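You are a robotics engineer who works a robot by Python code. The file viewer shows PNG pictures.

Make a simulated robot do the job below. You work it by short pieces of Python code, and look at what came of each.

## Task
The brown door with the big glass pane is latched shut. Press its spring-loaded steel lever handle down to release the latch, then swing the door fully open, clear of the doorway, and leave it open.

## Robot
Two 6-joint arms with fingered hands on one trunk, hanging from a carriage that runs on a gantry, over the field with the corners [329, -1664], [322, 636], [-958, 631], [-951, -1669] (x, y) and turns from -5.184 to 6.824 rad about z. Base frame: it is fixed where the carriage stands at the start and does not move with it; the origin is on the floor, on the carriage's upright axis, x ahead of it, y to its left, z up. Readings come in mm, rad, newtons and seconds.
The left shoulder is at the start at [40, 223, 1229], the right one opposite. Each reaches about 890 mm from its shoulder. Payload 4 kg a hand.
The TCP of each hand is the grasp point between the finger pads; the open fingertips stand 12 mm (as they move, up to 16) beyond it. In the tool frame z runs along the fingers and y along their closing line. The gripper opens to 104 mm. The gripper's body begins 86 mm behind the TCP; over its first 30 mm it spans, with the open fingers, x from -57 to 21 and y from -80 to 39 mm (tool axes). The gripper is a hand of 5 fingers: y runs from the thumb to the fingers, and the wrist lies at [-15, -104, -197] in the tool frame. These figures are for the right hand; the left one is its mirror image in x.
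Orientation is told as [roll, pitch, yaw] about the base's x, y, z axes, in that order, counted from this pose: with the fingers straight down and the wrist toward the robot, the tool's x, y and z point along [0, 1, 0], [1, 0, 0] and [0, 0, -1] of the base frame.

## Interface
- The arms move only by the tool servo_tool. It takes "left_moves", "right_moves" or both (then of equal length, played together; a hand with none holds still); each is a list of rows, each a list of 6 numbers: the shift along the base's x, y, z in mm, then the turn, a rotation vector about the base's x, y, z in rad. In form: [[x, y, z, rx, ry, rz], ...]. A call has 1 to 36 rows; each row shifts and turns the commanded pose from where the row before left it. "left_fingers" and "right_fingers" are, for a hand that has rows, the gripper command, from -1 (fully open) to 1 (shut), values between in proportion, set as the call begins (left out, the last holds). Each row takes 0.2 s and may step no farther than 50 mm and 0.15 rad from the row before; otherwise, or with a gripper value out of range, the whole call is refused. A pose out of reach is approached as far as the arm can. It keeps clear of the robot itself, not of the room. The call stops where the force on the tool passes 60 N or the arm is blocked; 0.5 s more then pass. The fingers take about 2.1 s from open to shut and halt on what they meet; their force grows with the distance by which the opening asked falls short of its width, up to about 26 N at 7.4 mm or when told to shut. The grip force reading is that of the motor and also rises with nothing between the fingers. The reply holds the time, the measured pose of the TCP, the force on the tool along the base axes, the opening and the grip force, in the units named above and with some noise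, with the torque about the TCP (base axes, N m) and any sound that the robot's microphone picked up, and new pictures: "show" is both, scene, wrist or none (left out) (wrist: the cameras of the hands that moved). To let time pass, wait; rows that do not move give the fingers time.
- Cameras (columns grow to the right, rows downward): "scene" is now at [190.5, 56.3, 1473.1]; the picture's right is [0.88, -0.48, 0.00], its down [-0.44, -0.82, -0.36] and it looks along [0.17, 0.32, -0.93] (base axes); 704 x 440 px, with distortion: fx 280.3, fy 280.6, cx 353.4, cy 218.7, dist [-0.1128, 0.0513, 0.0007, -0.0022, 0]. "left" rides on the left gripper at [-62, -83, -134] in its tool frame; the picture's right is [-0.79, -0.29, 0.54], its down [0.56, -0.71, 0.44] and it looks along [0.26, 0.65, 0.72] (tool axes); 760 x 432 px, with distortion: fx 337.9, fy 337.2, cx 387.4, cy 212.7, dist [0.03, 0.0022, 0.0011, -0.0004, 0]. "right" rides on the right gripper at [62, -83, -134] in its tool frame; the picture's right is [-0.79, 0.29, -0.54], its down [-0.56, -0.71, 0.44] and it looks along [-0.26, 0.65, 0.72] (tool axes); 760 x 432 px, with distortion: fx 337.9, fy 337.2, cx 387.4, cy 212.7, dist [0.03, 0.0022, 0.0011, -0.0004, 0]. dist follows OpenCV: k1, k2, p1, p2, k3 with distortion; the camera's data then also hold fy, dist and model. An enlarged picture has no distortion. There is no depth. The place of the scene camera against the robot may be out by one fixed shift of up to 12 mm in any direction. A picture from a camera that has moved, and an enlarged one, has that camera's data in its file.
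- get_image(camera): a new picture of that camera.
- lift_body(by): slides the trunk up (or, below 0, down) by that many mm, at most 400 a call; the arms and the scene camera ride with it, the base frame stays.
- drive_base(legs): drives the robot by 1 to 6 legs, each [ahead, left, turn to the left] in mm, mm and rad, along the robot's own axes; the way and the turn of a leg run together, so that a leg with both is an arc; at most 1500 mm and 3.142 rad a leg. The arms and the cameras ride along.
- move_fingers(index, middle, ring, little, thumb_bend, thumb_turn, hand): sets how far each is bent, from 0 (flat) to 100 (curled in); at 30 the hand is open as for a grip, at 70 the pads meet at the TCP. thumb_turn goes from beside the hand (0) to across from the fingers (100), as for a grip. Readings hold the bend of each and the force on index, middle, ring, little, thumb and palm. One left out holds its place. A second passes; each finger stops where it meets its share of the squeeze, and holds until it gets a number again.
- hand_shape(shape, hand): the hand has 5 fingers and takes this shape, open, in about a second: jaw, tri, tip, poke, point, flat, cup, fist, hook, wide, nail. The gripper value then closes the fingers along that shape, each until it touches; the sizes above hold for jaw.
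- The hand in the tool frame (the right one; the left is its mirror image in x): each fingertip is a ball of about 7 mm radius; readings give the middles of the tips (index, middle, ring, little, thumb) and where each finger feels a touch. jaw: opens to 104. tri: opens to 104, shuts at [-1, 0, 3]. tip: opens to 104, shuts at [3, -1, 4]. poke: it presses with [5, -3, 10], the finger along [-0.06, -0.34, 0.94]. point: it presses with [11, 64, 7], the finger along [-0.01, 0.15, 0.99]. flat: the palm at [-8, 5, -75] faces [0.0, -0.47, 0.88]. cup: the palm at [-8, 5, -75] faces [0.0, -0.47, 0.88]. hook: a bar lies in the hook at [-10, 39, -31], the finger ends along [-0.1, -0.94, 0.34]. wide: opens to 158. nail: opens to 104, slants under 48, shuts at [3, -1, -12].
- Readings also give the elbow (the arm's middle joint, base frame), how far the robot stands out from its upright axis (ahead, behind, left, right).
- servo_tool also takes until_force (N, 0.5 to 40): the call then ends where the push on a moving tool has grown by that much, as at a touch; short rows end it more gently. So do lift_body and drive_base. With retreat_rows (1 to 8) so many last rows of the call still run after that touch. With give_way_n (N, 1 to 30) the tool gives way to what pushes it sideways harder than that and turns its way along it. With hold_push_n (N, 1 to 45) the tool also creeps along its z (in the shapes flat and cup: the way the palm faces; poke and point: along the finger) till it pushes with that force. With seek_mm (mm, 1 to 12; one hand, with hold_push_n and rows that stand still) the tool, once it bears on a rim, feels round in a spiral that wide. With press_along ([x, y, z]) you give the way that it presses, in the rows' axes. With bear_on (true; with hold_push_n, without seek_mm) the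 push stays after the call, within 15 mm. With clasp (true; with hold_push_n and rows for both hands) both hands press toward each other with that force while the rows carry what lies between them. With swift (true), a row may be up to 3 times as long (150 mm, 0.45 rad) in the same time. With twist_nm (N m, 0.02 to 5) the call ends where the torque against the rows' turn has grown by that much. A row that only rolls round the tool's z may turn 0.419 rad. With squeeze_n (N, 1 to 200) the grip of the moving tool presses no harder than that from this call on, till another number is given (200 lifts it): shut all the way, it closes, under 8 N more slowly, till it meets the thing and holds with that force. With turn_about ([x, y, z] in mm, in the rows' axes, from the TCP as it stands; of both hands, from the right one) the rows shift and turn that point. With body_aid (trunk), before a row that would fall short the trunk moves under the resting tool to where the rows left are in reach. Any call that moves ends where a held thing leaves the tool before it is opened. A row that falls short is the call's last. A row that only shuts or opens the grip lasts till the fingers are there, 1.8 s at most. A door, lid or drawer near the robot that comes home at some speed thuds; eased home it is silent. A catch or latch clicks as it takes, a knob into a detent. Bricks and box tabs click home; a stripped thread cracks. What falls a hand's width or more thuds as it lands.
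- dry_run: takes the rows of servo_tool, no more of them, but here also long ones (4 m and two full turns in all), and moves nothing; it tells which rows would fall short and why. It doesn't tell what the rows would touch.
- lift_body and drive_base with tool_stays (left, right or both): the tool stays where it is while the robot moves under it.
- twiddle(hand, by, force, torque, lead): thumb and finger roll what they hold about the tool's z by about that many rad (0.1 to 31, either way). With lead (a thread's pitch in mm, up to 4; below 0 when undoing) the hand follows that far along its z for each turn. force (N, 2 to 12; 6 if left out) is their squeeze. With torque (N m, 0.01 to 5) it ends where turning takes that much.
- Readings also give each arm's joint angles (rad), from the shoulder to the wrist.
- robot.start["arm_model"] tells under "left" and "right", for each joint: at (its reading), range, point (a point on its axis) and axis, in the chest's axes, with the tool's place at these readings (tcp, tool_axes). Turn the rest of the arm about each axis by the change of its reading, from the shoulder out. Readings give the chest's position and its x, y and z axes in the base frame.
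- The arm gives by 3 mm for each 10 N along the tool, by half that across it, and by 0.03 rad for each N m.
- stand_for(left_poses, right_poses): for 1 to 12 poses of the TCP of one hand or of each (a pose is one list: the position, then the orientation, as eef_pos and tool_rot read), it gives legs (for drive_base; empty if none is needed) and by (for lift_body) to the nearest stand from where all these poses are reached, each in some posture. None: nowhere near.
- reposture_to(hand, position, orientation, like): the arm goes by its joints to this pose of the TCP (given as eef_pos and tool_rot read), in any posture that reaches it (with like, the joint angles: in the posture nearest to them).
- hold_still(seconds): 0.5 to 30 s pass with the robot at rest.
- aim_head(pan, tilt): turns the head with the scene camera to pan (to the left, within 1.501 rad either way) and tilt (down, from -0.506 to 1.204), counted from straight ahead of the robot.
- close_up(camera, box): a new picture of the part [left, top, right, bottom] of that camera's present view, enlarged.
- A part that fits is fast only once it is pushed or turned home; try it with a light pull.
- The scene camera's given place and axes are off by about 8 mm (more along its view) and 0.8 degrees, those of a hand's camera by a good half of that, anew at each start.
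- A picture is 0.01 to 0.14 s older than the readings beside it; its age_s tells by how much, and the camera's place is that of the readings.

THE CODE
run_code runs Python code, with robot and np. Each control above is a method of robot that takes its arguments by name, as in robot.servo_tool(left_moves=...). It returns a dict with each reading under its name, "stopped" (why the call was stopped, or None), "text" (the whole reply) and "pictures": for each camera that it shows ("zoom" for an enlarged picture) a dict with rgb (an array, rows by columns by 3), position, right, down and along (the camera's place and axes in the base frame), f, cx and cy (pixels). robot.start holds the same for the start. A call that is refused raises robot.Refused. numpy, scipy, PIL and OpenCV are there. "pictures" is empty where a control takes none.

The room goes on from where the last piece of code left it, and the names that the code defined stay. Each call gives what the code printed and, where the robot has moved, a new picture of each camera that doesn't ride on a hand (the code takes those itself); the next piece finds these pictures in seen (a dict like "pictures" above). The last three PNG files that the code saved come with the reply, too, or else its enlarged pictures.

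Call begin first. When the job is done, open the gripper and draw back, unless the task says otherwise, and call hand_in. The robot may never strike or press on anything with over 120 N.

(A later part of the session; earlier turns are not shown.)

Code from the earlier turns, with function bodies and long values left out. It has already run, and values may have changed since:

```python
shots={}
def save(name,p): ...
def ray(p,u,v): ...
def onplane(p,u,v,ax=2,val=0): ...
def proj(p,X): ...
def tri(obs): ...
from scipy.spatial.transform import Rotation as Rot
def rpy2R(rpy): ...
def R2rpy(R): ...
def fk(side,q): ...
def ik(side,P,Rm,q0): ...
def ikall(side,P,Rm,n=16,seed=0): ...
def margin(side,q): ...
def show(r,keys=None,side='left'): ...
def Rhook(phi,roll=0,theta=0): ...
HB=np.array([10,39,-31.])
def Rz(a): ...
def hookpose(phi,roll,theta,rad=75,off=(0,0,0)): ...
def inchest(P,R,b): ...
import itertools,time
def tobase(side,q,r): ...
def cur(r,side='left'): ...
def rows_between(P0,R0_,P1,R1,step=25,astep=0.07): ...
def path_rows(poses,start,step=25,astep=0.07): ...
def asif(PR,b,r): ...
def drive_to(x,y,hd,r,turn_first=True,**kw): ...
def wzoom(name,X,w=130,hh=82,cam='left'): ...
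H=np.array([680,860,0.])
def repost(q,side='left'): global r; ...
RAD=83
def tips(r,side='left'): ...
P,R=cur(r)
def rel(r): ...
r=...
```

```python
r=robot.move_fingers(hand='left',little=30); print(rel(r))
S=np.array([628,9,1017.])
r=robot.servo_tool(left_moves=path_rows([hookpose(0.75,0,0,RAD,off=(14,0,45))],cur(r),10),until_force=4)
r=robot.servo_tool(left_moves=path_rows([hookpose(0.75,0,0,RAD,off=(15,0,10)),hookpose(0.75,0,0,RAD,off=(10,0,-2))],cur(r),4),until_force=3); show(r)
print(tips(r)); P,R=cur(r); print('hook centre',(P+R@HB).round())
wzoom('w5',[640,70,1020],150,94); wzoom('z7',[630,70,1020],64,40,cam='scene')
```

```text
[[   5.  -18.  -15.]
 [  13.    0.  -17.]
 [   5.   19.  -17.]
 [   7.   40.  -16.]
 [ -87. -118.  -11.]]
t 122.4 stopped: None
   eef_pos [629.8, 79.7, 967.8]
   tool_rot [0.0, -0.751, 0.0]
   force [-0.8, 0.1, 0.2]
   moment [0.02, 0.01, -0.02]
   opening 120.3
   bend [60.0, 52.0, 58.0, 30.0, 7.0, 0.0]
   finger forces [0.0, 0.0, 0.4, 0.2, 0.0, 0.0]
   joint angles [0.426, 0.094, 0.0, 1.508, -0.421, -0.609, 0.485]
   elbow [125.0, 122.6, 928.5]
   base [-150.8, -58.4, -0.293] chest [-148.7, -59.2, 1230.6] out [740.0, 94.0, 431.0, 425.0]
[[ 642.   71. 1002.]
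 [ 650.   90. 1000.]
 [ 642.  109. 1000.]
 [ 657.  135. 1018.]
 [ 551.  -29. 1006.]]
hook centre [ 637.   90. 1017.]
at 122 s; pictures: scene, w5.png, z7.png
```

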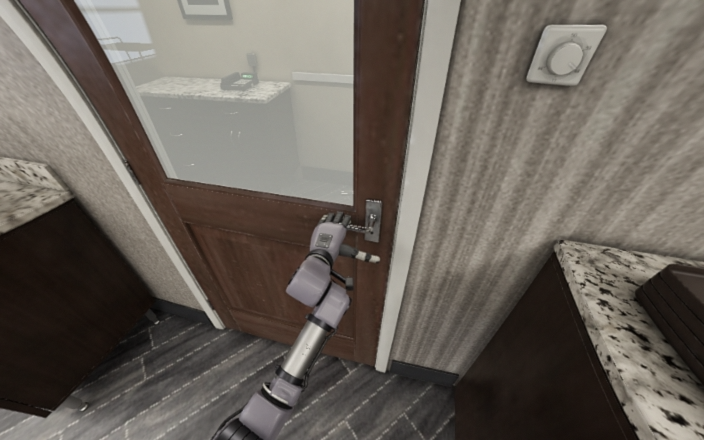

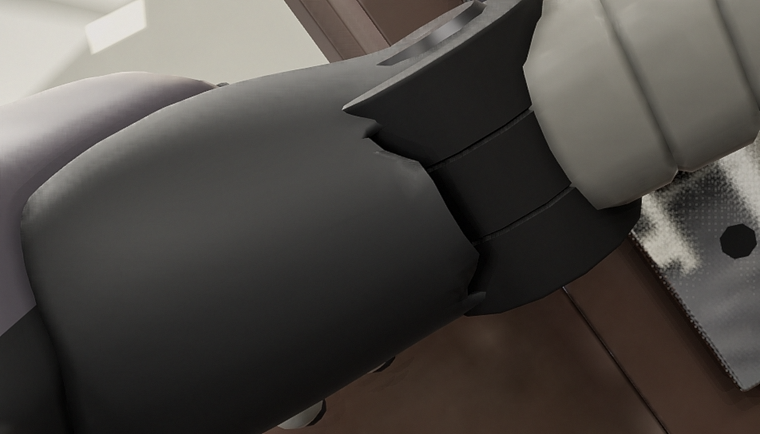

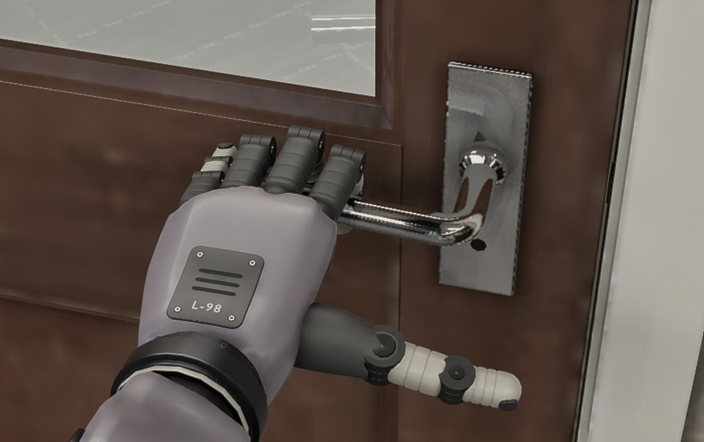

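```python
r=robot.servo_tool(left_moves=path_rows([hookpose(0.75,0,0,RAD,off=(5,0,-6))],cur(r),2),until_force=4); show(r)
OFF=(5,0,-6)
def brief(r,tag=''):
    print(tag,r['stopped'] and r['stopped'][:60],r['left_eef_pos'],r['left_tool_rot'],'F',r['left_force'],'M',r['left_moment'],r['left_finger forces'],[l for l in r['text'].split('\n') if any(w in l.lower() for w in ['sound','touch','heard','click','thud'])])
roll=0
for k in range(4):
    ps=[hookpose(0.75,roll+0.03*(i+1),0,RAD,off=OFF) for i in range(5)];roll+=0.15
    r=robot.servo_tool(left_moves=path_rows(ps,cur(r),10,0.06),until_force=10); brief(r,round(roll,2))
    if r['stopped']: break
wzoom('z7',[630,70,1000],64,40,cam='scene')
```

```text
t 123.6 stopped: None
   eef_pos [625.3, 83.5, 962.3]
   tool_rot [-0.002, -0.748, -0.001]
   force [2.3, -0.4, 2.1]
   moment [0.05, 0.12, -0.07]
   opening 120.4
   bend [59.0, 52.0, 57.0, 30.0, 7.0, 0.0]
   finger forces [2.2, 0.0, 1.7, 0.2, 0.0, 0.0]
   joint angles [0.412, 0.096, 0.0, 1.511, -0.422, -0.602, 0.49]
   elbow [120.3, 124.0, 931.0]
   base [-146.0, -56.9, -0.296] chest [-148.4, -59.3, 1230.7] out [737.0, 94.0, 432.0, 425.0]
   >> left_touch: [[-12.3, 45.7, -49.9], -, [30.7, 45.0, -31.8], -, -]
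0.15 None [627.0, 73.3, 952.3] [-0.206, -0.739, 0.141] F [2.2, 0.9, 2.4] M [-0.02, 0.11, -0.06] [2.3, 0.1, 1.9, 0.3, 0.0, 0.0] ['left_touch: [[-12.7, 46.4, -50.3], -, [30.6, 44.7, -32.4], -, -]']
0.3 None [625.7, 62.9, 943.5] [-0.399, -0.707, 0.267] F [4.3, 0.5, 4.2] M [0.06, 0.21, -0.13] [2.6, 0.1, 3.0, 0.3, 0.0, 0.0] ['left_touch: [[-11.8, 45.9, -48.7], -, [31.1, 46.3, -31.7], [46.9, 41.1, -34.8], -]']
0.45 None [623.8, 50.2, 935.3] [-0.585, -0.661, 0.386] F [0.4, 2.6, 3.3] M [-0.07, -0.04, -0.02] [3.3, 0.1, 1.5, 0.1, 0.0, 0.0] ['left_touch: [[-12.0, 44.7, -49.7], -, [30.9, 45.2, -32.2], -, -]']
0.6 None [625.0, 40.0, 929.5] [-0.752, -0.61, 0.482] F [0.1, 1.9, 3.9] M [0.08, -0.04, -0.02] [4.0, 0.1, 1.1, 0.0, 0.1, 0.0] ['left_touch: [[-13.2, 45.2, -49.7], -, [31.0, 44.7, -33.0], -, -]']
at 129 s; pictures: scene, z7.png
```

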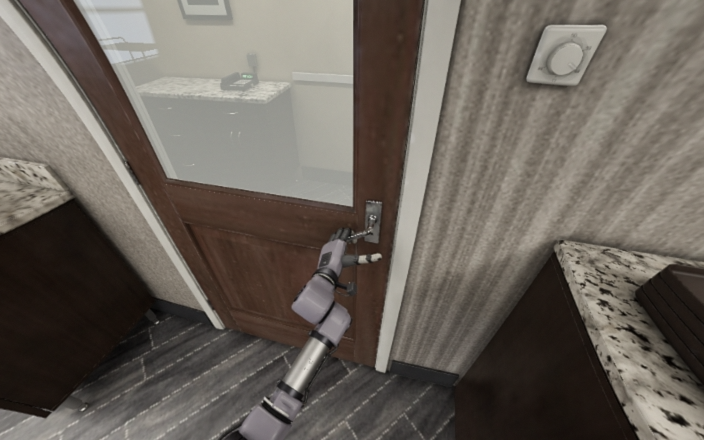

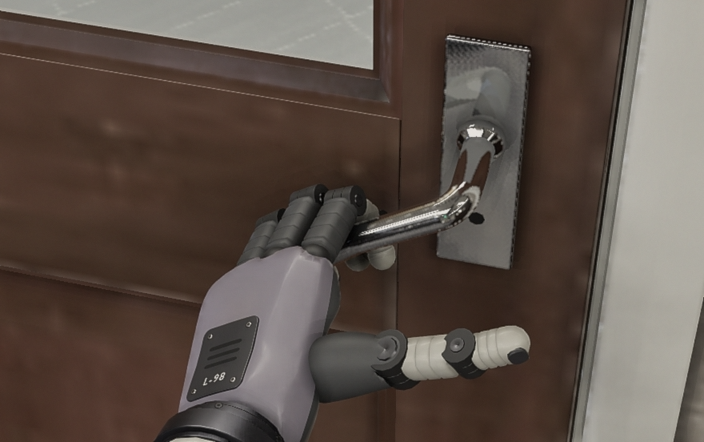

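```python
for k in range(3):
    ps=[hookpose(0.75,roll+0.02*(i+1),0,RAD,off=OFF) for i in range(5)];roll+=0.1
    r=robot.servo_tool(left_moves=path_rows(ps,cur(r),10,0.06),until_force=4); brief(r,round(roll,2))
    if r['stopped'] or np.linalg.norm(r['left_force'])>9: break
print(r['left_joint angles'])
wzoom('z7',[630,70,1000],64,40,cam='scene')
```

```text
0.7 stopped in row 5 (left hand): the force on the tool changed  [625.4, 30.7, 928.7] [-0.841, -0.551, 0.534] F [0.5, 3.2, 3.2] M [-0.04, -0.07, -0.03] [3.6, 0.0, 1.3, 0.6, 0.0, 0.0] ['left_touch: [[-11.3, 44.7, -50.3], -, [31.4, 44.7, -34.1], [46.9, 41.1, -36.5], -]']
[0.374, 0.063, 0.0, 1.377, -0.443, -0.363, 1.192]
at 131 s; pictures: scene, z7.png
```

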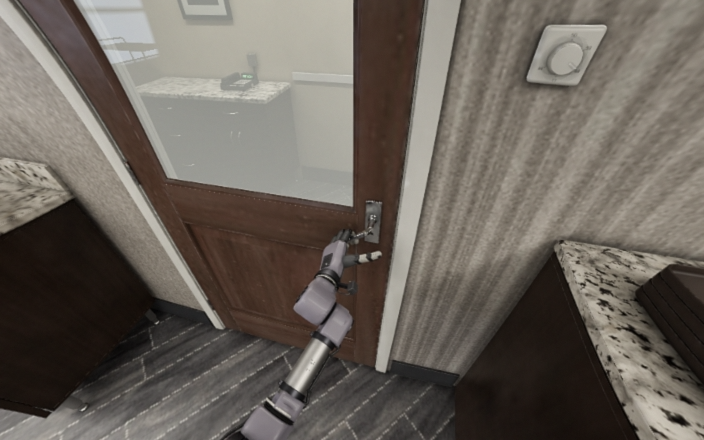

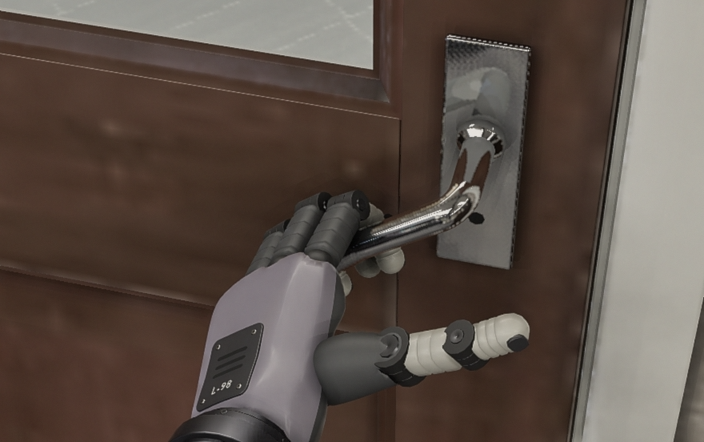

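```python
roll=0.69
for k in range(3):
    ps=[hookpose(0.75,roll+0.02*(i+1),0,RAD,off=OFF) for i in range(4)];roll+=0.08
    r=robot.servo_tool(left_moves=path_rows(ps,cur(r),10,0.06),until_force=6); brief(r,round(roll,2))
    if r['stopped'] or np.linalg.norm(r['left_force'])>8: break
print(r['left_joint angles'])
wzoom('z7',[630,70,1000],64,40,cam='scene')
```

```text
0.77 stopped in row 4 (left hand): the force on the tool changed  [627.4, 27.3, 928.4] [-0.897, -0.528, 0.56] F [0.1, 4.3, 4.8] M [-0.04, -0.04, -0.09] [5.5, 0.0, 1.5, 0.2, 0.1, 0.0] ['left_touch: [[-11.6, 45.4, -51.3], -, [32.6, 47.6, -35.9], -, -]']
[0.374, 0.063, 0.0, 1.363, -0.449, -0.335, 1.255]
at 133 s; pictures: scene, z7.png
```

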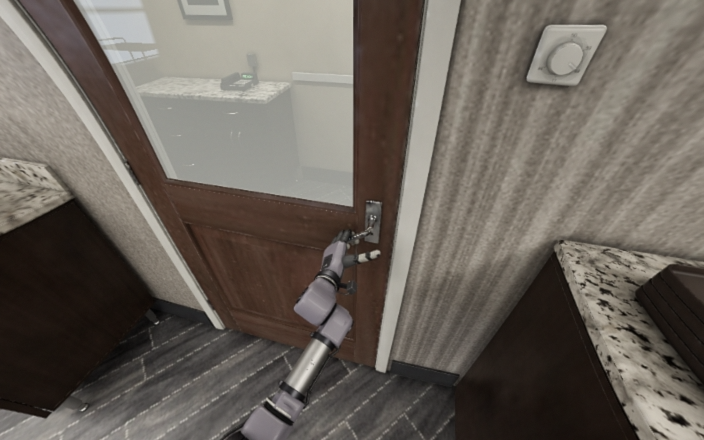

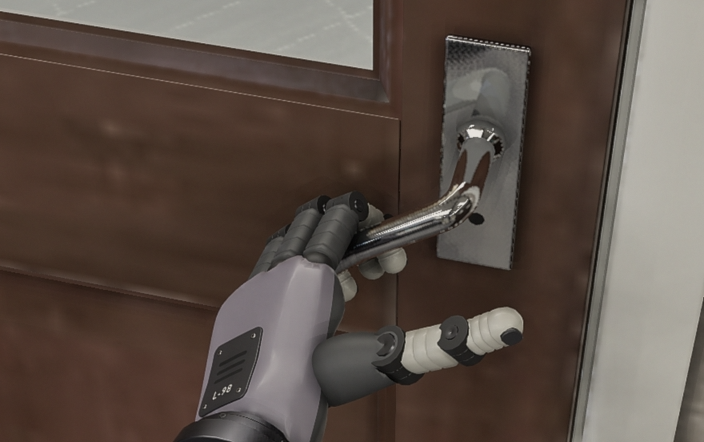

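```python
roll=0.745;th=0
for k in range(2):
    ps=[hookpose(0.75,roll,th+0.004*(i+1),RAD,off=OFF) for i in range(10)];th+=0.04
    r=robot.servo_tool(left_moves=path_rows(ps,cur(r),10,0.06),until_force=14); brief(r,round(th,3))
    if r['stopped']: break
print(r['left_joint angles'])
wzoom('z7',[580,70,1000],80,50,cam='scene')
```

```text
0.04 None [592.3, 31.6, 927.3] [-0.91, -0.519, 0.529] F [0.8, 7.0, 6.2] M [-0.22, -0.03, -0.11] [9.1, 0.1, 2.0, 0.0, 0.0, 0.0] ['left_touch: [[-11.8, 44.4, -52.4], -, [31.0, 47.7, -36.9], -, -]']
0.08 None [559.3, 33.1, 928.3] [-0.906, -0.52, 0.488] F [3.0, 15.1, 6.1] M [-0.59, 0.09, -0.14] [13.6, 0.0, 3.0, 1.1, 0.0, 0.0] ['left_touch: [[-11.6, 45.9, -52.5], -, [31.8, 47.3, -37.9], [46.8, 43.4, -42.7], -]']
[0.176, 0.068, 0.0, 1.682, -0.18, -0.429, 1.002]
at 138 s; pictures: scene, z7.png
```

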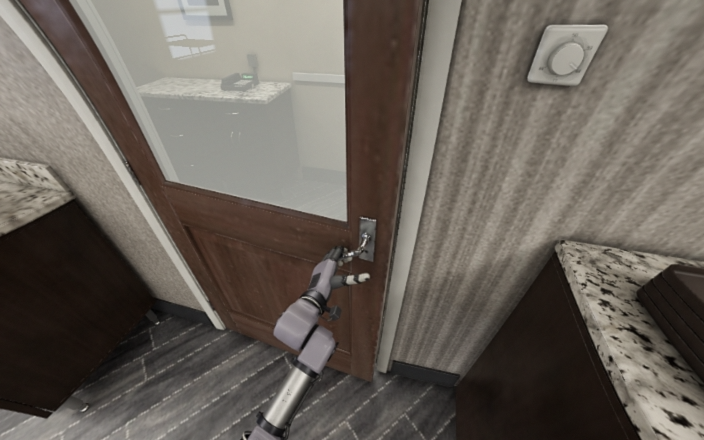

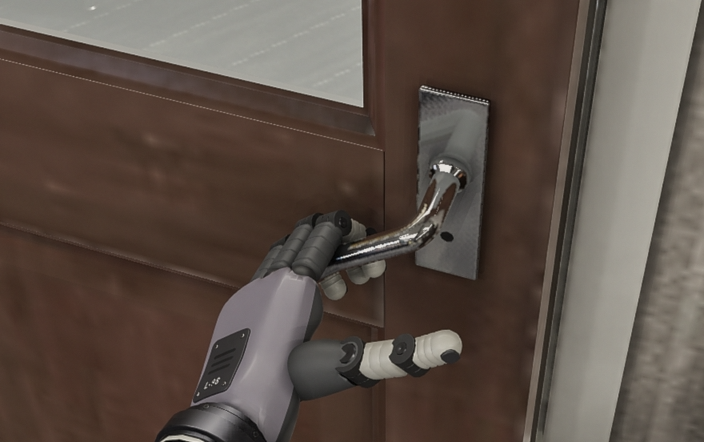

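```python
def rel_rows(poses):
    return [np.r_[b_[0]-a_[0],Rot.from_matrix(b_[1]@a_[1].T).as_rotvec()].tolist() for a_,b_ in zip(poses[:-1],poses[1:])]
ps=[hookpose(0.75,ro,t,RAD,off=OFF) for ro,t in zip(np.linspace(0.745,0.05,19),np.linspace(0.08,0.105,19))]
rows=[[0,1.5,0,0,0,0]]+rel_rows(ps)+[[0]*6]*2
r=robot.servo_tool(left_moves=rows); brief(r); roll=0.05;th=0.105
print(hookpose(0.75,roll,th,RAD,off=OFF)[0],r['left_joint angles'])
wzoom('z7',[560,70,1010],80,50,cam='scene')
```

```text
None [543.5, 88.3, 954.4] [-0.063, -0.747, -0.058] F [1.2, 0.7, 2.0] M [-0.05, 0.07, -0.05] [1.7, 0.0, 0.1, 0.0, 0.0, 0.0] ['left_touch: [[-11.5, 45.4, -49.7], -, -, -, -]']
[544.056  89.149 958.154] [0.168, 0.127, 0.0, 1.861, -0.23, -0.668, 0.382]
at 142 s; pictures: scene, z7.png
```

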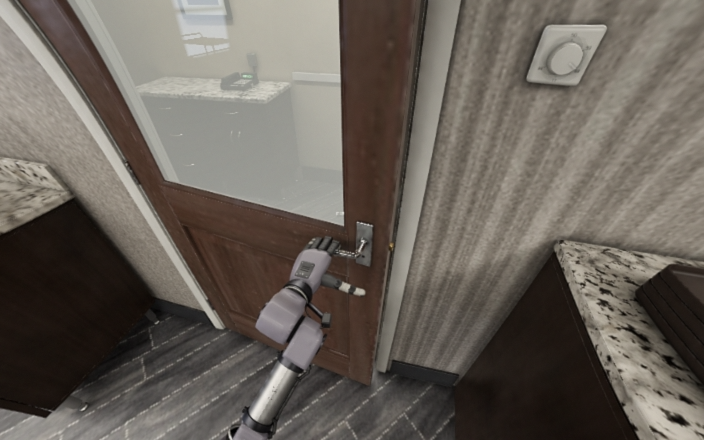

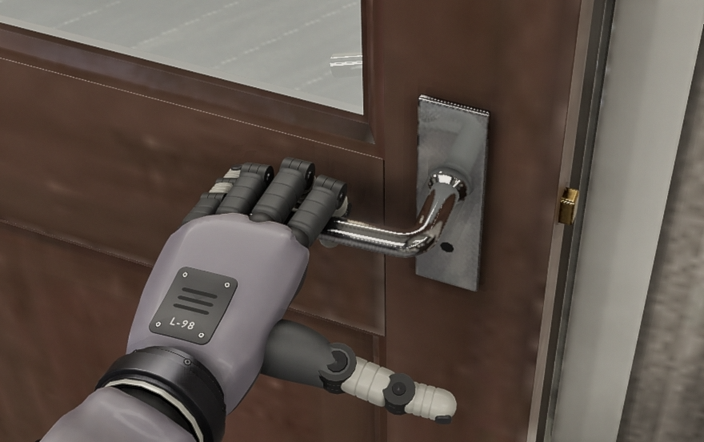

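```python
r=robot.aim_head(pan=-1.5,tilt=0.8); save('m',r['pictures']['scene'])
def evalseg(b,ta,tb,q0=(0.3,0.15,0,1.7,-0.3,-0.7,0.4)):
    q=np.array(q0);qs=[]
    for t in np.linspace(ta,tb,4):
        q,e=ik('left',*inchest(*hookpose(0.75,0.05,t,RAD,off=OFF),b),q)
        if e>3e-3: return None
        qs.append(q)
    qs=np.array(qs)
    m=min((0.75-qs[:,1]).min(),(qs[:,1]+0.1).min(),(2.35-qs[:,3]).min(),(qs[:,3]-0.9).min(),(-qs[:,5]-0.25).min(),(1.9+qs[:,5]).min())
    return m,qs
for ta,tb in [(0.105,0.35),(0.35,0.6),(0.6,0.85),(0.85,1.1)]:
    out=[]
    tm=(ta+tb)/2
    c=H+Rz(-tm)@(np.array([-120,-60,0])-H);c[1]=min(c[1],500)
    for dx,dy,dh in itertools.product([-160,-80,0,80],[-200,-100,0,100],[-0.2,0,0.2,0.4,0.6]):
        b=(round(c[0]+dx),round(c[1]+dy),round(-0.3-tm+dh,2),1229)
        o=evalseg(b,ta,tb)
        if o: out.append((o[0],b,o[1][0].round(2),o[1][-1].round(2)))
    out.sort(key=lambda o:-o[0]);print(ta,tb)
    for o in out[:6]: print('  ',round(o[0],2),*o[1:])
```

```text
0.105 0.35
   0.19 (-307, 244, -0.73, 1229) [ 0.6   0.18  0.    1.09 -0.91 -0.61  1.12] [ 0.04  0.15  0.    1.98 -0.49 -0.75  0.65]
   0.19 (-307, 144, -0.53, 1229) [ 0.61  0.1   0.    1.11 -0.77 -0.5   0.91] [ 0.04  0.16  0.    2.02 -0.2  -0.71  0.39]
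   0.13 (-307, 44, -0.33, 1229) [ 0.67  0.03  0.    1.07 -0.52 -0.39  0.6 ] [ 0.1   0.21  0.    2.    0.13 -0.7   0.14]
   0.11 (-307, -56, -0.33, 1229) [ 0.59  0.22  0.    1.21 -0.15 -0.44  0.38] [-0.08  0.64  0.    1.97  0.18 -0.46  0.53]
   0.08 (-307, 144, -0.73, 1229) [ 0.41  0.37  0.    1.34 -0.63 -0.65  1.02] [-0.29  0.67  0.    2.07 -0.53 -0.73  1.24]
   0.07 (-227, 144, -0.73, 1229) [ 0.22  0.31  0.    1.66 -0.65 -0.8   0.98] [-0.44  0.49  0.    2.28 -0.65 -0.78  1.14]
0.35 0.6
   0.18 (-452, 408, -0.77, 1229) [ 0.63  0.09  0.    1.09 -0.79 -0.49  0.92] [ 0.05  0.15  0.    2.03 -0.19 -0.71  0.37]
   0.1 (-452, 408, -0.97, 1229) [ 0.42  0.36  0.    1.33 -0.64 -0.64  1.02] [-0.28  0.65  0.    2.08 -0.52 -0.73  1.2 ]
   0.1 (-532, 208, -0.57, 1229) [ 0.7   0.23  0.    1.03 -0.09 -0.35  0.32] [ 0.    0.65  0.    1.88  0.32 -0.46  0.4 ]
   0.1 (-452, 308, -0.77, 1229) [ 0.42  0.26  0.    1.4  -0.47 -0.57  0.75] [-0.28  0.65  0.    2.1  -0.36 -0.57  1.04]
   0.09 (-452, 308, -0.57, 1229) [ 0.61 -0.01  0.    1.18 -0.51 -0.45  0.55] [ 0.04  0.17  0.    2.08  0.11 -0.72  0.12]
   0.08 (-372, 208, -0.57, 1229) [ 0.26  0.11  0.    1.75 -0.27 -0.65  0.4 ] [-0.46  0.65  0.    2.27 -0.32 -0.47  0.96]
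0.6 0.85
   0.15 (-529, 600, -1.02, 1229) [ 0.37  0.23  0.    1.5  -0.49 -0.61  0.74] [-0.32  0.6   0.    2.17 -0.38 -0.6   1.01]
   0.12 (-529, 500, -0.82, 1229) [ 0.34  0.13  0.    1.63 -0.25 -0.61  0.41] [-0.36  0.63  0.    2.22 -0.17 -0.48  0.82]
   0.08 (-609, 500, -0.62, 1229) [ 0.69 -0.02  0.    1.12 -0.07 -0.41  0.1 ] [ 0.13  0.31  0.    1.98  0.51 -0.7  -0.08]
   0.06 (-529, 600, -0.82, 1229) [ 0.54 -0.04  0.    1.3  -0.51 -0.49  0.52] [-0.01  0.11  0.    2.15  0.08 -0.74  0.09]
   0.05 (-609, 600, -0.82, 1229) [ 0.74  0.08  0.    0.95 -0.47 -0.33  0.58] [ 0.12  0.31  0.    1.94  0.21 -0.65  0.18]
   0.03 (-689, 300, -0.42, 1229) [ 0.85  0.17  0.    0.93  0.76 -0.49 -0.59] [ 0.3   0.66  0.    1.65  1.33 -0.66 -0.57]
0.85 1.1
   -0.22 (-610, 600, -0.68, 1229) [ 0.27  0.08  0.    1.85  0.32 -0.74 -0.14] [-0.47  0.97  0.    2.18  0.25 -0.12  0.63]
   -0.26 (-690, 600, -0.68, 1229) [ 0.45  0.2   0.    1.58  0.49 -0.65 -0.21] [-0.22  1.01  0.    2.04  1.13 -0.22 -0.1 ]
at 144 s; pictures: scene, m.png
```

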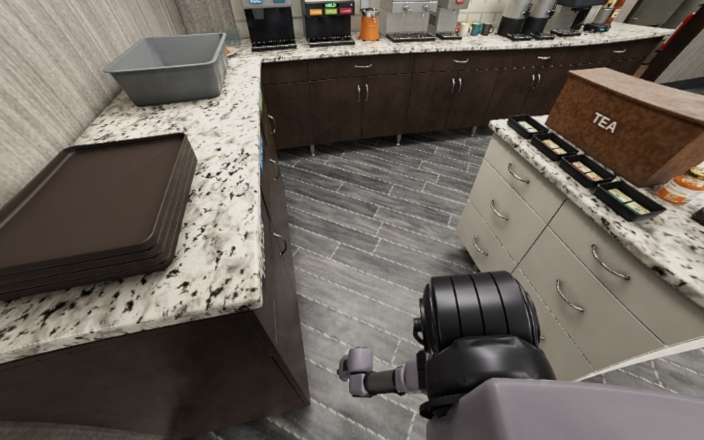

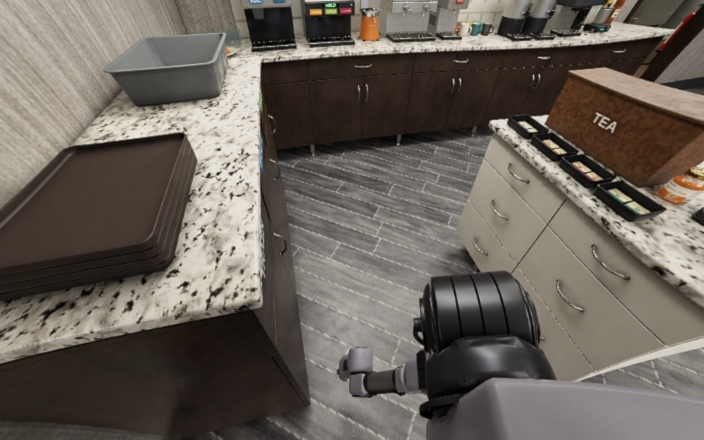

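```python
m=shots['m'];print([onplane(m,*uv,val=900).round() for uv in [(490,121),(702,308)]],onplane(m,585,380).round())
r=robot.aim_head(pan=0.55,tilt=0.6)
def drive_stay(x,y,hd):
    global r
    bx,by,bh=r['robot x, y, heading'];dh=hd-bh
    d=np.array([x-bx,y-by,0]);n=3
    legs=[]
    for i in range(1):
        dd=Rz(-(bh+dh/2))@d
        k=1 if abs(dh)<1e-6 else (dh/2)/np.sin(dh/2)
        legs.append([float(dd[0]*k),float(dd[1]*k),float(dh)])
    r=robot.drive_base(legs=legs,tool_stays='left');brief(r,'drive');print('   ',r['robot x, y, heading'],r['left_joint angles'])
def pull(t1,step=0.01):
    global r,th
    n=int(round((t1-th)/step));n=min(max(n,3),30)
    w=np.minimum(np.minimum(np.arange(1,n+1),np.arange(n,0,-1)),4).astype(float)
    ts=th+np.r_[0,np.cumsum(w)/w.sum()]*(t1-th)
    rows=rel_rows([hookpose(0.75,roll,t,RAD,off=OFF) for t in ts])+[[0]*6]*2
    d=robot.dry_run(left_moves=rows)['text']
    if 'every row is in reach' not in d: print(d);return
    r=robot.servo_tool(left_moves=rows);brief(r,'pull');th=t1
    print('   nominal',hookpose(0.75,roll,th,RAD,off=OFF)[0].round(),r['left_joint angles'])
drive_stay(-290,130,-0.53)
wzoom('z7',r['left_eef_pos']+np.array([0,0,50]),80,50,cam='scene')
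```

```text
[array([ -946., -1276.,   900.]), array([-896., -303.,  900.])] [-1231.  -273.     0.]
drive None [539.4, 94.8, 954.8] [-0.064, -0.747, -0.055] F [-0.6, 0.4, 2.1] M [-0.07, -0.02, 0.02] [1.5, 0.0, 0.0, 0.1, 0.0, 0.1] ['left_touch: [[-12.8, 44.0, -51.1], -, -, -, -]']
    [-296.7, 132.0, -0.526] [0.548, 0.108, 0.0, 1.213, -0.717, -0.525, 0.857]
at 152 s; pictures: scene, z7.png
```

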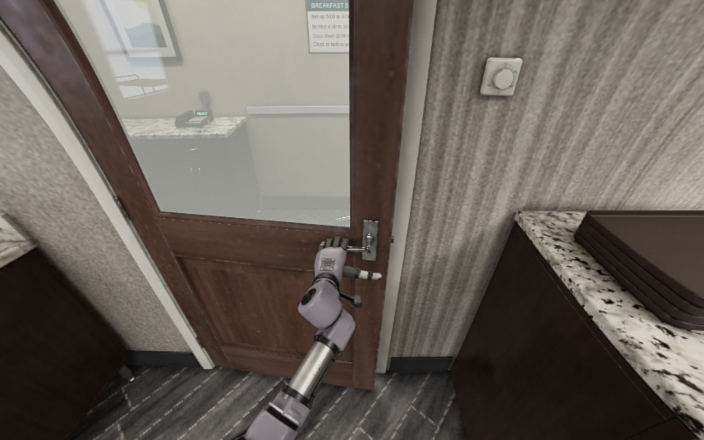

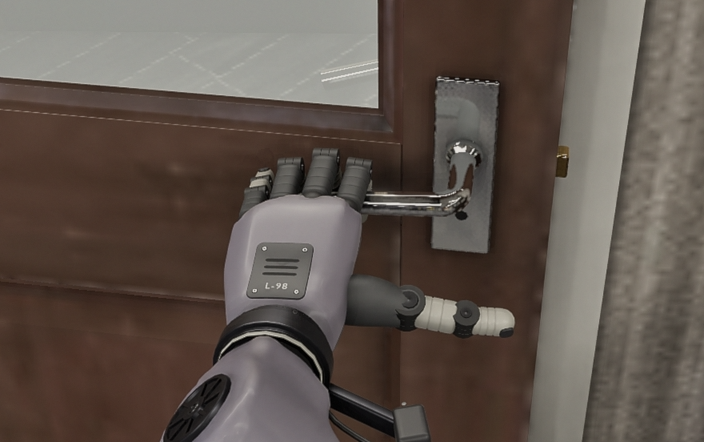

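```python
d=Rz(-th)@np.array([0,-3,0])
r=robot.servo_tool(left_moves=[[d[0],d[1],0,0,0,0]]*5+[[0]*6]);brief(r)
RAD=75
pull(0.35)
wzoom('z7',r['left_eef_pos']+np.array([0,0,50]),80,50,cam='scene')
r2=robot.aim_head(pan=-1.5,tilt=0.8); save('m',r2['pictures']['scene'])
r2=robot.aim_head(pan=0.7,tilt=0.7)
```

```text
None [537.2, 79.7, 954.3] [-0.064, -0.747, -0.057] F [0.2, 0.6, 0.5] M [0.02, -0.02, 0.02] [0.1, 0.0, 0.0, 0.9, 0.0, 0.1] ['left_touch: [-, -, -, [51.1, 36.6, -34.4], -]']
pull None [351.3, 135.5, 956.5] [-0.06, -0.747, -0.305] F [0.1, -0.5, 1.2] M [0.03, -0.01, -0.01] [0.8, 0.0, 0.0, 0.6, 0.1, 0.0] ['left_touch: [[-11.7, 42.3, -50.2], -, -, [51.7, 40.4, -34.8], -]']
   nominal [358. 138. 959.] [0.0, 0.124, 0.0, 2.07, -0.227, -0.71, 0.372]
at 165 s; pictures: scene, z7.png, m.png
```

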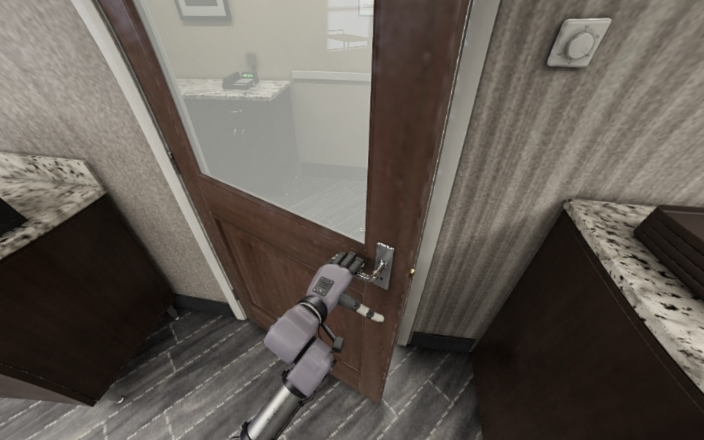

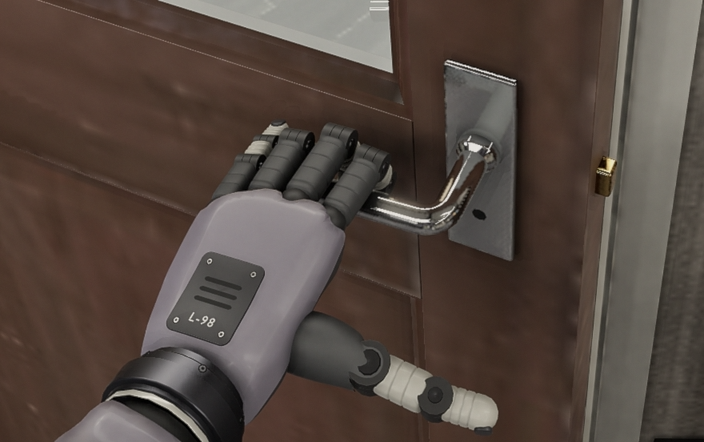

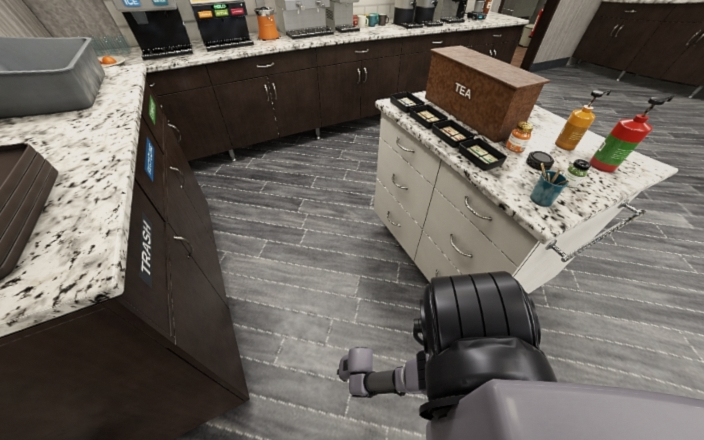

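```python
m=shots['m'];print([onplane(m,*uv,val=900).round() for uv in [(550,241),(677,169)]])
drive_stay(-440,400,-0.77)
if not r['stopped']: pull(0.6)
wzoom('z7',r['left_eef_pos']+np.array([0,0,50]),80,50,cam='scene')
r2=robot.aim_head(pan=-1.5,tilt=0.9); save('m',r2['pictures']['scene'])
r2=robot.aim_head(pan=1.5,tilt=0.8); save('n',r2['pictures']['scene'])
r2=robot.aim_head(pan=0.7,tilt=0.7)
```

```text
[array([-941., -231.,  900.]), array([-1726.,  -254.,   900.])]
drive None [353.9, 137.9, 957.0] [-0.062, -0.745, -0.309] F [-0.4, 0.7, 2.7] M [0.04, -0.01, 0.01] [2.5, 0.1, 0.1, 0.2, 0.0, 0.1] ['left_touch: [[-11.1, 31.1, -65.3], -, -, -, -]']
    [-436.9, 401.1, -0.771] [0.579, 0.058, 0.0, 1.168, -0.787, -0.525, 0.883]
pull None [184.5, 240.5, 958.0] [-0.055, -0.746, -0.565] F [0.0, -0.6, 1.6] M [0.02, 0.02, 0.02] [1.7, 0.0, 0.0, 0.2, 0.0, 0.0] ['left_touch: [[-11.6, 35.1, -61.5], -, -, -, -]']
   nominal [190. 240. 959.] [0.009, 0.086, 0.0, 2.082, -0.215, -0.724, 0.314]
at 184 s; pictures: scene, z7.png, m.png, n.png
```

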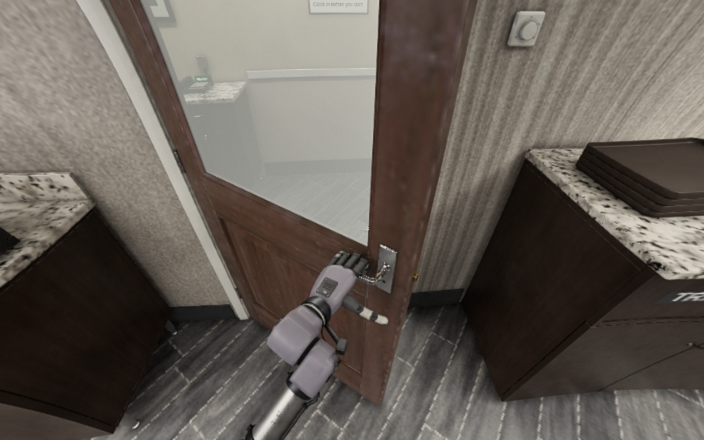

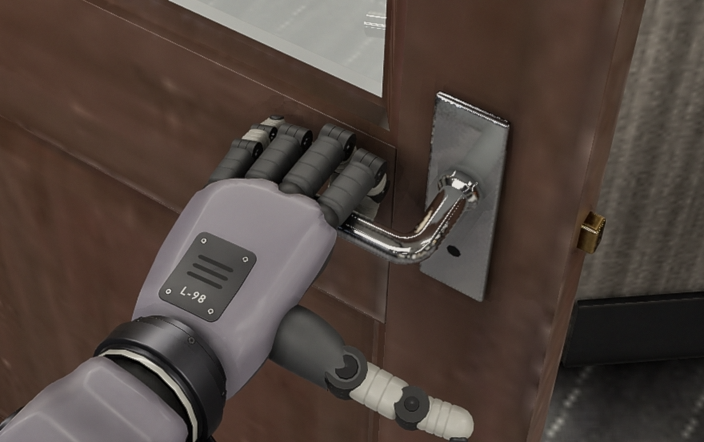

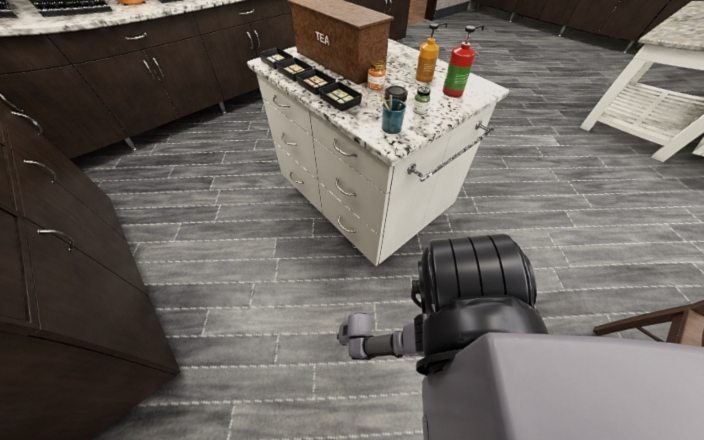

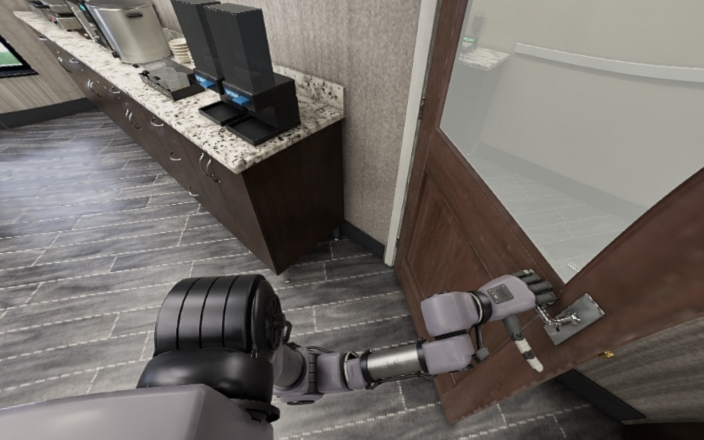

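```python
m=shots['m'];print('chair',onplane(m,596,331).round(),onplane(m,690,308,val=450).round())
n=shots['n'];print('left counter',onplane(n,237,170,val=900).round(),onplane(n,343,115,val=900).round(),onplane(n,277,274,val=100).round(), 'door corner',onplane(n,450,424,val=10).round(),onplane(n,395,266,val=10).round())
for ta,tb in [(0.6,0.92)]:
    out=[]
    for x,y,hd in itertools.product([-660,-630,-600,-570],[580,615],[-1.05,-0.95,-0.85,-0.75,-0.65]):
        b=(x,y,hd,1229)
        o=evalseg(b,ta,tb)
        if o: out.append((o[0],b,o[1][0].round(2),o[1][-1].round(2)))
    out.sort(key=lambda o:-o[0]);print(ta,tb)
    for o in out[:8]: print('  ',round(o[0],2),*o[1:])
```

```text
chair [-1661.   760.     0.] [-1652.   790.   450.]
left counter [  84. 1236.  900.] [ 669. 1248.  900.] [ 122. 1297.  100.] door corner [163. 141.  10.] [692. 842.  10.]
0.6 0.92
   0.14 (-570, 580, -0.85, 1229) [ 0.57  0.07  0.    1.25 -0.42 -0.48  0.53] [-0.26  0.55  0.    2.21  0.05 -0.53  0.55]
   0.13 (-600, 580, -0.85, 1229) [ 0.64  0.11  0.    1.12 -0.39 -0.42  0.53] [-0.21  0.62  0.    2.13  0.09 -0.48  0.58]
   0.13 (-570, 615, -0.85, 1229) [ 0.65  0.03  0.    1.1  -0.56 -0.42  0.63] [-0.12  0.36  0.    2.19  0.15 -0.65  0.28]
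   0.12 (-570, 615, -0.95, 1229) [ 0.56  0.15  0.    1.23 -0.51 -0.49  0.69] [-0.32  0.63  0.    2.17 -0.21 -0.51  0.87]
   0.08 (-600, 580, -0.75, 1229) [ 0.73 -0.01  0.    0.98 -0.44 -0.34  0.49] [-0.03  0.39  0.    2.12  0.36 -0.65  0.12]
   0.07 (-630, 580, -0.85, 1229) [ 0.72  0.15  0.    0.97 -0.37 -0.34  0.54] [-0.16  0.67  0.    2.05  0.16 -0.45  0.56]
   0.05 (-600, 615, -0.85, 1229) [ 0.72  0.07  0.    0.95 -0.57 -0.35  0.68] [-0.08  0.44  0.    2.11  0.2  -0.6   0.32]
   0.05 (-570, 580, -0.75, 1229) [ 0.65 -0.05  0.    1.13 -0.45 -0.41  0.46] [-0.09  0.32  0.    2.21  0.31 -0.69  0.1 ]
at 184 s; pictures: none, as the robot has not moved
```

```python
drive_stay(-575,595,-0.86)
if not r['stopped']:
    pull(0.85)
    pull(0.92,step=0.004)
wzoom('z7',r['left_eef_pos']+np.array([0,0,50]),80,50,cam='scene')
```

```text
drive None [182.6, 242.7, 957.1] [-0.056, -0.743, -0.562] F [-0.3, 0.6, 2.0] M [-0.06, 0.09, 0.0] [2.6, 0.0, 0.1, 0.0, 0.0, 0.1] ['left_touch: [[-10.9, 32.7, -63.4], -, -, -, -]']
    [-579.9, 596.9, -0.854] [0.602, 0.066, 0.0, 1.189, -0.459, -0.459, 0.553]
pull None [43.6, 383.9, 959.4] [-0.06, -0.747, -0.812] F [2.1, 0.1, 2.5] M [-0.03, 0.16, -0.02] [2.5, 0.2, 0.2, 0.0, 0.0, 0.0] ['left_touch: [[-11.9, 38.5, -58.6], -, -, -, -]']
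   nominal [ 51. 380. 959.] [0.005, 0.297, 0.0, 2.07, 0.087, -0.677, 0.269]
pull None [11.8, 428.8, 959.5] [-0.059, -0.744, -0.88] F [0.6, -0.1, 2.7] M [0.02, 0.06, 0.0] [2.9, 0.1, 0.2, 0.0, 0.1, 0.0] ['left_touch: [[-11.2, 38.9, -57.0], -, -, -, -]']
   nominal [ 19. 425. 959.] [-0.206, 0.492, 0.0, 2.197, 0.086, -0.574, 0.452]
at 199 s; pictures: scene, z7.png
```

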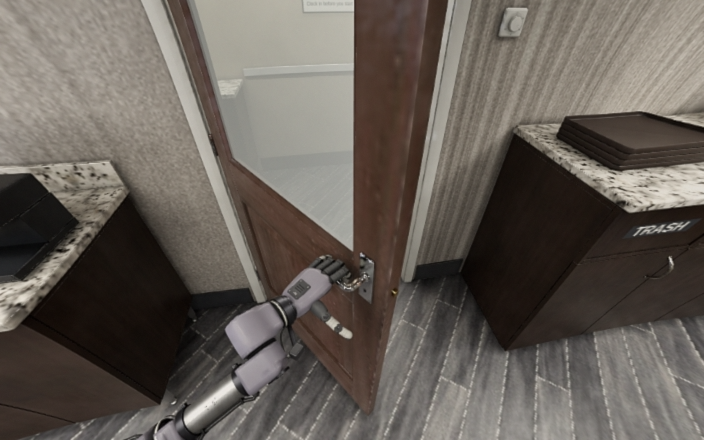

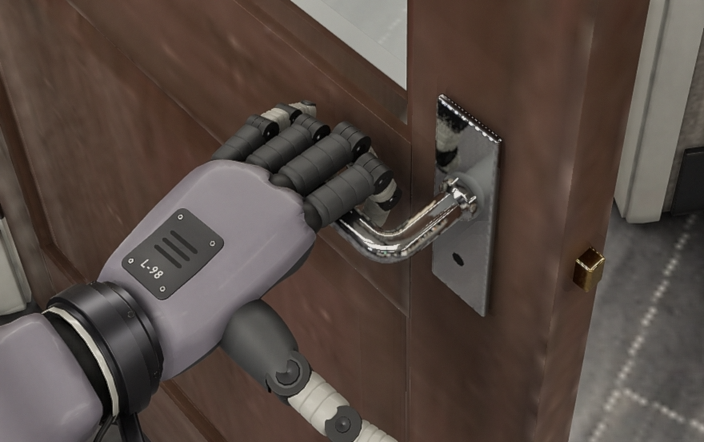

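```python
def evalseg2(b,ta,tb,q0):
    q=np.array(q0);qs=[]
    for t in np.linspace(ta,tb,4):
        q,e=ik('left',*inchest(*hookpose(0.75,0.05,t,RAD,off=OFF),b),q)
        if e>3e-3: return None
        qs.append(q)
    qs=np.array(qs)
    m=min((0.75-qs[:,1]).min(),(qs[:,1]+0.1).min(),(2.35-qs[:,3]).min(),(qs[:,3]-0.8).min(),(-qs[:,5]-0.25).min(),(1.9+qs[:,5]).min())
    return m,qs
for ta,tb in [(0.92,1.12),(1.12,1.32),(0.92,1.3)]:
    out=[]
    for x,y,hd in itertools.product([-800,-750,-700,-650,-600],[560,615],[-0.6,-0.45,-0.3,-0.15,0,0.15]):
        b=(x,y,hd,1229)
        o=evalseg2(b,ta,tb,(0.3,0.2,0,1.7,0.8,-0.8,-0.4))
        if o: out.append((o[0],b,o[1][0].round(2),o[1][-1].round(2)))
    out.sort(key=lambda o:-o[0]);print(ta,tb)
    for o in out[:6]: print('  ',round(o[0],2),*o[1:])
```

```text
0.92 1.12
   0.19 (-800, 560, -0.45, 1229) [ 0.79  0.16  0.    1.08  1.02 -0.73 -0.8 ] [ 0.49  0.56  0.    1.45  1.52 -0.92 -0.85]
   0.14 (-750, 560, -0.45, 1229) [ 0.62  0.13  0.    1.38  0.86 -0.78 -0.63] [ 0.31  0.61  0.    1.7   1.48 -0.83 -0.72]
   0.14 (-800, 615, -0.45, 1229) [ 0.88  0.07  0.    0.94  0.96 -0.66 -0.84] [ 0.54  0.41  0.    1.44  1.35 -0.94 -0.81]
   0.12 (-750, 615, -0.45, 1229) [ 0.69  0.02  0.    1.27  0.77 -0.73 -0.65] [ 0.38  0.43  0.    1.69  1.28 -0.9  -0.67]
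   0.09 (-700, 560, -0.45, 1229) [ 0.48  0.09  0.    1.61  0.75 -0.83 -0.52] [ 0.15  0.66  0.    1.91  1.42 -0.74 -0.59]
   0.06 (-700, 615, -0.45, 1229) [ 0.55 -0.04  0.    1.5   0.64 -0.8  -0.55] [ 0.24  0.43  0.    1.89  1.19 -0.87 -0.55]
1.12 1.32
   0.2 (-750, 560, -0.15, 1229) [ 0.64  0.1   0.    1.38  1.22 -1.16 -0.92] [ 0.63  0.48  0.    1.29  1.73 -1.4  -1.1 ]
   0.2 (-800, 615, -0.3, 1229) [ 0.7   0.19  0.    1.26  1.24 -1.04 -0.93] [ 0.63  0.55  0.    1.23  1.75 -1.3  -1.11]
   0.18 (-700, 560, -0.15, 1229) [ 0.49  0.1   0.    1.64  1.17 -1.18 -0.81] [ 0.44  0.57  0.    1.56  1.81 -1.3  -1.01]
   0.11 (-750, 615, -0.3, 1229) [ 0.54  0.18  0.    1.54  1.17 -1.05 -0.79] [ 0.43  0.64  0.    1.52  1.82 -1.18 -1.01]
   0.1 (-800, 615, -0.15, 1229) [ 0.86  0.    0.    1.    1.19 -1.07 -1.08] [ 0.83  0.32  0.    1.01  1.56 -1.42 -1.19]
   0.1 (-800, 560, -0.15, 1229) [ 0.83  0.11  0.    1.04  1.29 -1.13 -1.08] [ 0.87  0.41  0.    0.9   1.64 -1.48 -1.27]
0.92 1.3
   0.02 (-750, 560, -0.3, 1229) [ 0.75 -0.05  0.    1.18  0.86 -0.8  -0.79] [ 0.42  0.73  0.    1.47  1.92 -1.18 -1.07]
   -0.04 (-800, 560, -0.3, 1229) [ 0.98 -0.    0.    0.76  1.08 -0.71 -1.03] [ 0.63  0.63  0.    1.17  1.82 -1.32 -1.16]
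   -0.05 (-750, 615, -0.3, 1229) [ 0.82 -0.15  0.    1.03  0.8  -0.72 -0.82] [ 0.43  0.6   0.    1.54  1.75 -1.16 -0.98]
   -0.06 (-800, 615, -0.45, 1229) [ 0.88  0.07  0.    0.94  0.96 -0.66 -0.84] [ 0.4   0.81  0.    1.4   1.96 -1.08 -1.09]
   -0.1 (-750, 560, -0.15, 1229) [ 0.89 -0.2   0.    0.9   0.91 -0.77 -0.97] [ 0.62  0.45  0.    1.32  1.68 -1.37 -1.07]
   -0.11 (-700, 560, -0.3, 1229) [ 0.59 -0.1   0.    1.44  0.74 -0.87 -0.69] [ 0.21  0.86  0.    1.69  2.04 -1.02 -1.05]
at 199 s; pictures: none, as the robot has not moved
```

```python
drive_stay(-750,570,-0.45)
if not r['stopped']:
    pull(1.1,step=0.007)
r2=robot.aim_head(pan=0.55,tilt=0.7)
wzoom('z7',r['left_eef_pos']+np.array([0,0,50]),80,50,cam='scene')
```

```text
drive None [13.6, 424.2, 958.7] [-0.059, -0.742, -0.893] F [0.0, 1.2, 3.0] M [0.0, 0.01, 0.0] [2.5, 0.0, 0.3, 0.1, 0.0, 0.0] ['left_touch: [[-10.1, 37.8, -58.1], -, [30.6, 39.7, -55.3], -, -]']
    [-745.1, 574.9, -0.462] [0.607, 0.112, 0.0, 1.398, 0.829, -0.787, -0.614]
pull None [-52.5, 548.0, 959.9] [-0.065, -0.738, -1.065] F [0.9, 0.4, 2.7] M [0.01, 0.08, 0.01] [1.2, 0.1, 1.5, 0.0, 0.0, 0.1] ['left_touch: [[-11.1, 39.5, -54.5], -, [30.2, 41.5, -55.5], -, -]']
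   nominal [-48. 551. 959.] [0.33, 0.524, 0.0, 1.728, 1.335, -0.853, -0.644]
at 210 s; pictures: scene, z7.png
```

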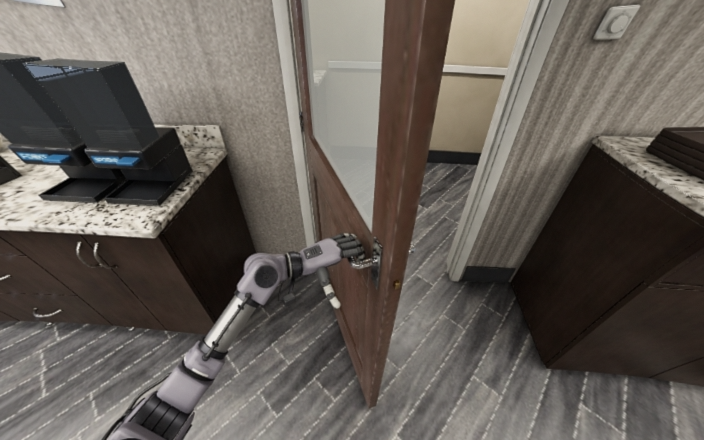

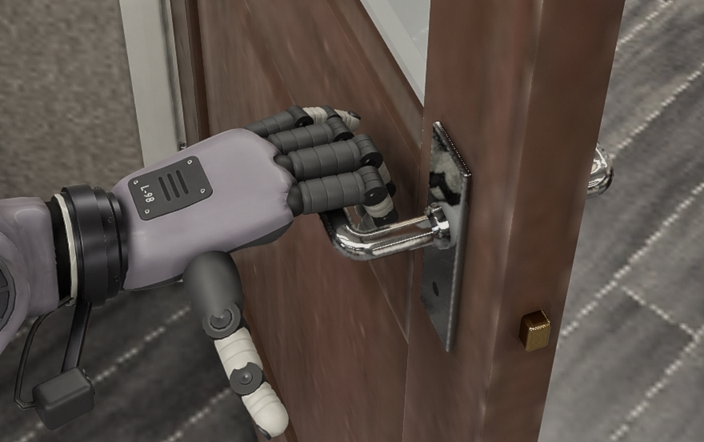

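```python
drive_stay(-745,570,-0.15)
if not r['stopped']:
    pull(1.32,step=0.007)
r2=robot.aim_head(pan=0.3,tilt=0.7)
wzoom('z7',r['left_eef_pos']+np.array([0,0,50]),80,50,cam='scene')
```

```text
drive None [-54.8, 542.3, 959.6] [-0.059, -0.743, -1.081] F [-1.4, 0.0, 2.5] M [0.01, -0.08, -0.02] [1.2, 0.0, 1.4, 0.0, 0.0, 0.0] ['left_touch: [[-11.4, 37.8, -57.2], -, [30.3, 39.1, -56.8], -, -]']
    [-746.2, 570.4, -0.161] [0.641, 0.038, 0.0, 1.393, 1.141, -1.145, -0.906]
pull None [-103.7, 709.0, 960.0] [-0.056, -0.741, -1.307] F [0.2, 0.4, 1.5] M [0.03, -0.01, 0.03] [0.8, 0.0, 1.6, 0.0, 0.1, 0.1] ['left_touch: [[-11.1, 40.6, -54.4], -, [30.7, 41.5, -55.0], -, -]']
   nominal [-98. 717. 959.] [0.602, 0.469, 0.0, 1.349, 1.709, -1.401, -1.077]
at 221 s; pictures: scene, z7.png
```

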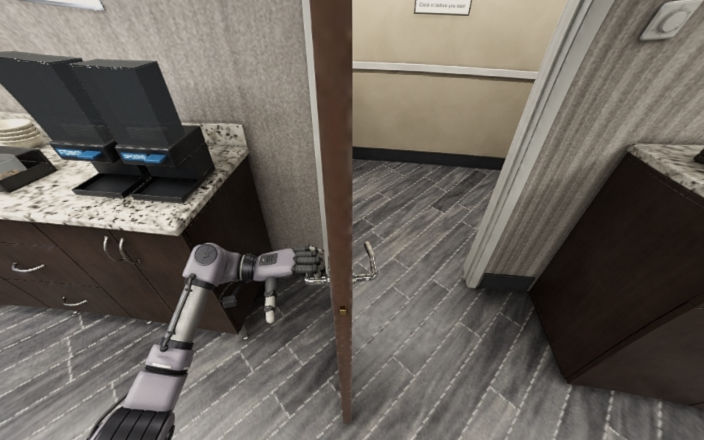

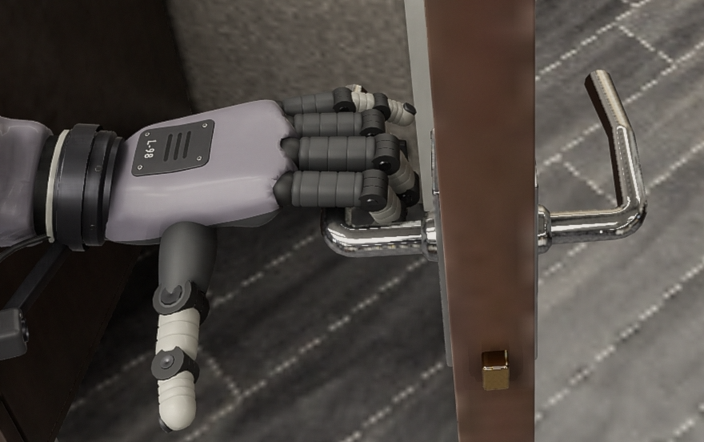

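```python
nn=np.array([-np.cos(th),np.sin(th),0])
rows=[[0,0,3,0,0,0]]*8+[[0,0,5,0,0,0]]*8
print(robot.dry_run(left_moves=rows)['text'])
r=robot.servo_tool(left_moves=rows+[[0]*6]);brief(r);print(r['left_joint angles'],tips(r))
wzoom('z7',r['left_eef_pos'],80,50,cam='scene')
```

```text
every row is in reach
left fingertips at the last pose, as now bent (base frame): [[-108.0, 694.0, 1057.0], [-88.0, 691.0, 1055.0], [-72.0, 703.0, 1053.0], [-41.0, 694.0, 1078.0], [-225.0, 761.0, 1066.0]]
 None [-103.6, 708.5, 1022.7] [-0.057, -0.738, -1.309] F [-0.7, 0.7, 0.3] M [0.0, 0.01, 0.02] [0.0, 0.0, 0.0, 0.0, 0.0, 0.0] ['heard: thud']
[0.654, 0.504, 0.0, 1.456, 1.712, -1.41, -0.92] [[-108.  693. 1057.]
 [ -88.  691. 1054.]
 [ -72.  703. 1053.]
 [ -40.  695. 1078.]
 [-225.  762. 1066.]]
at 224 s; pictures: scene, z7.png
```

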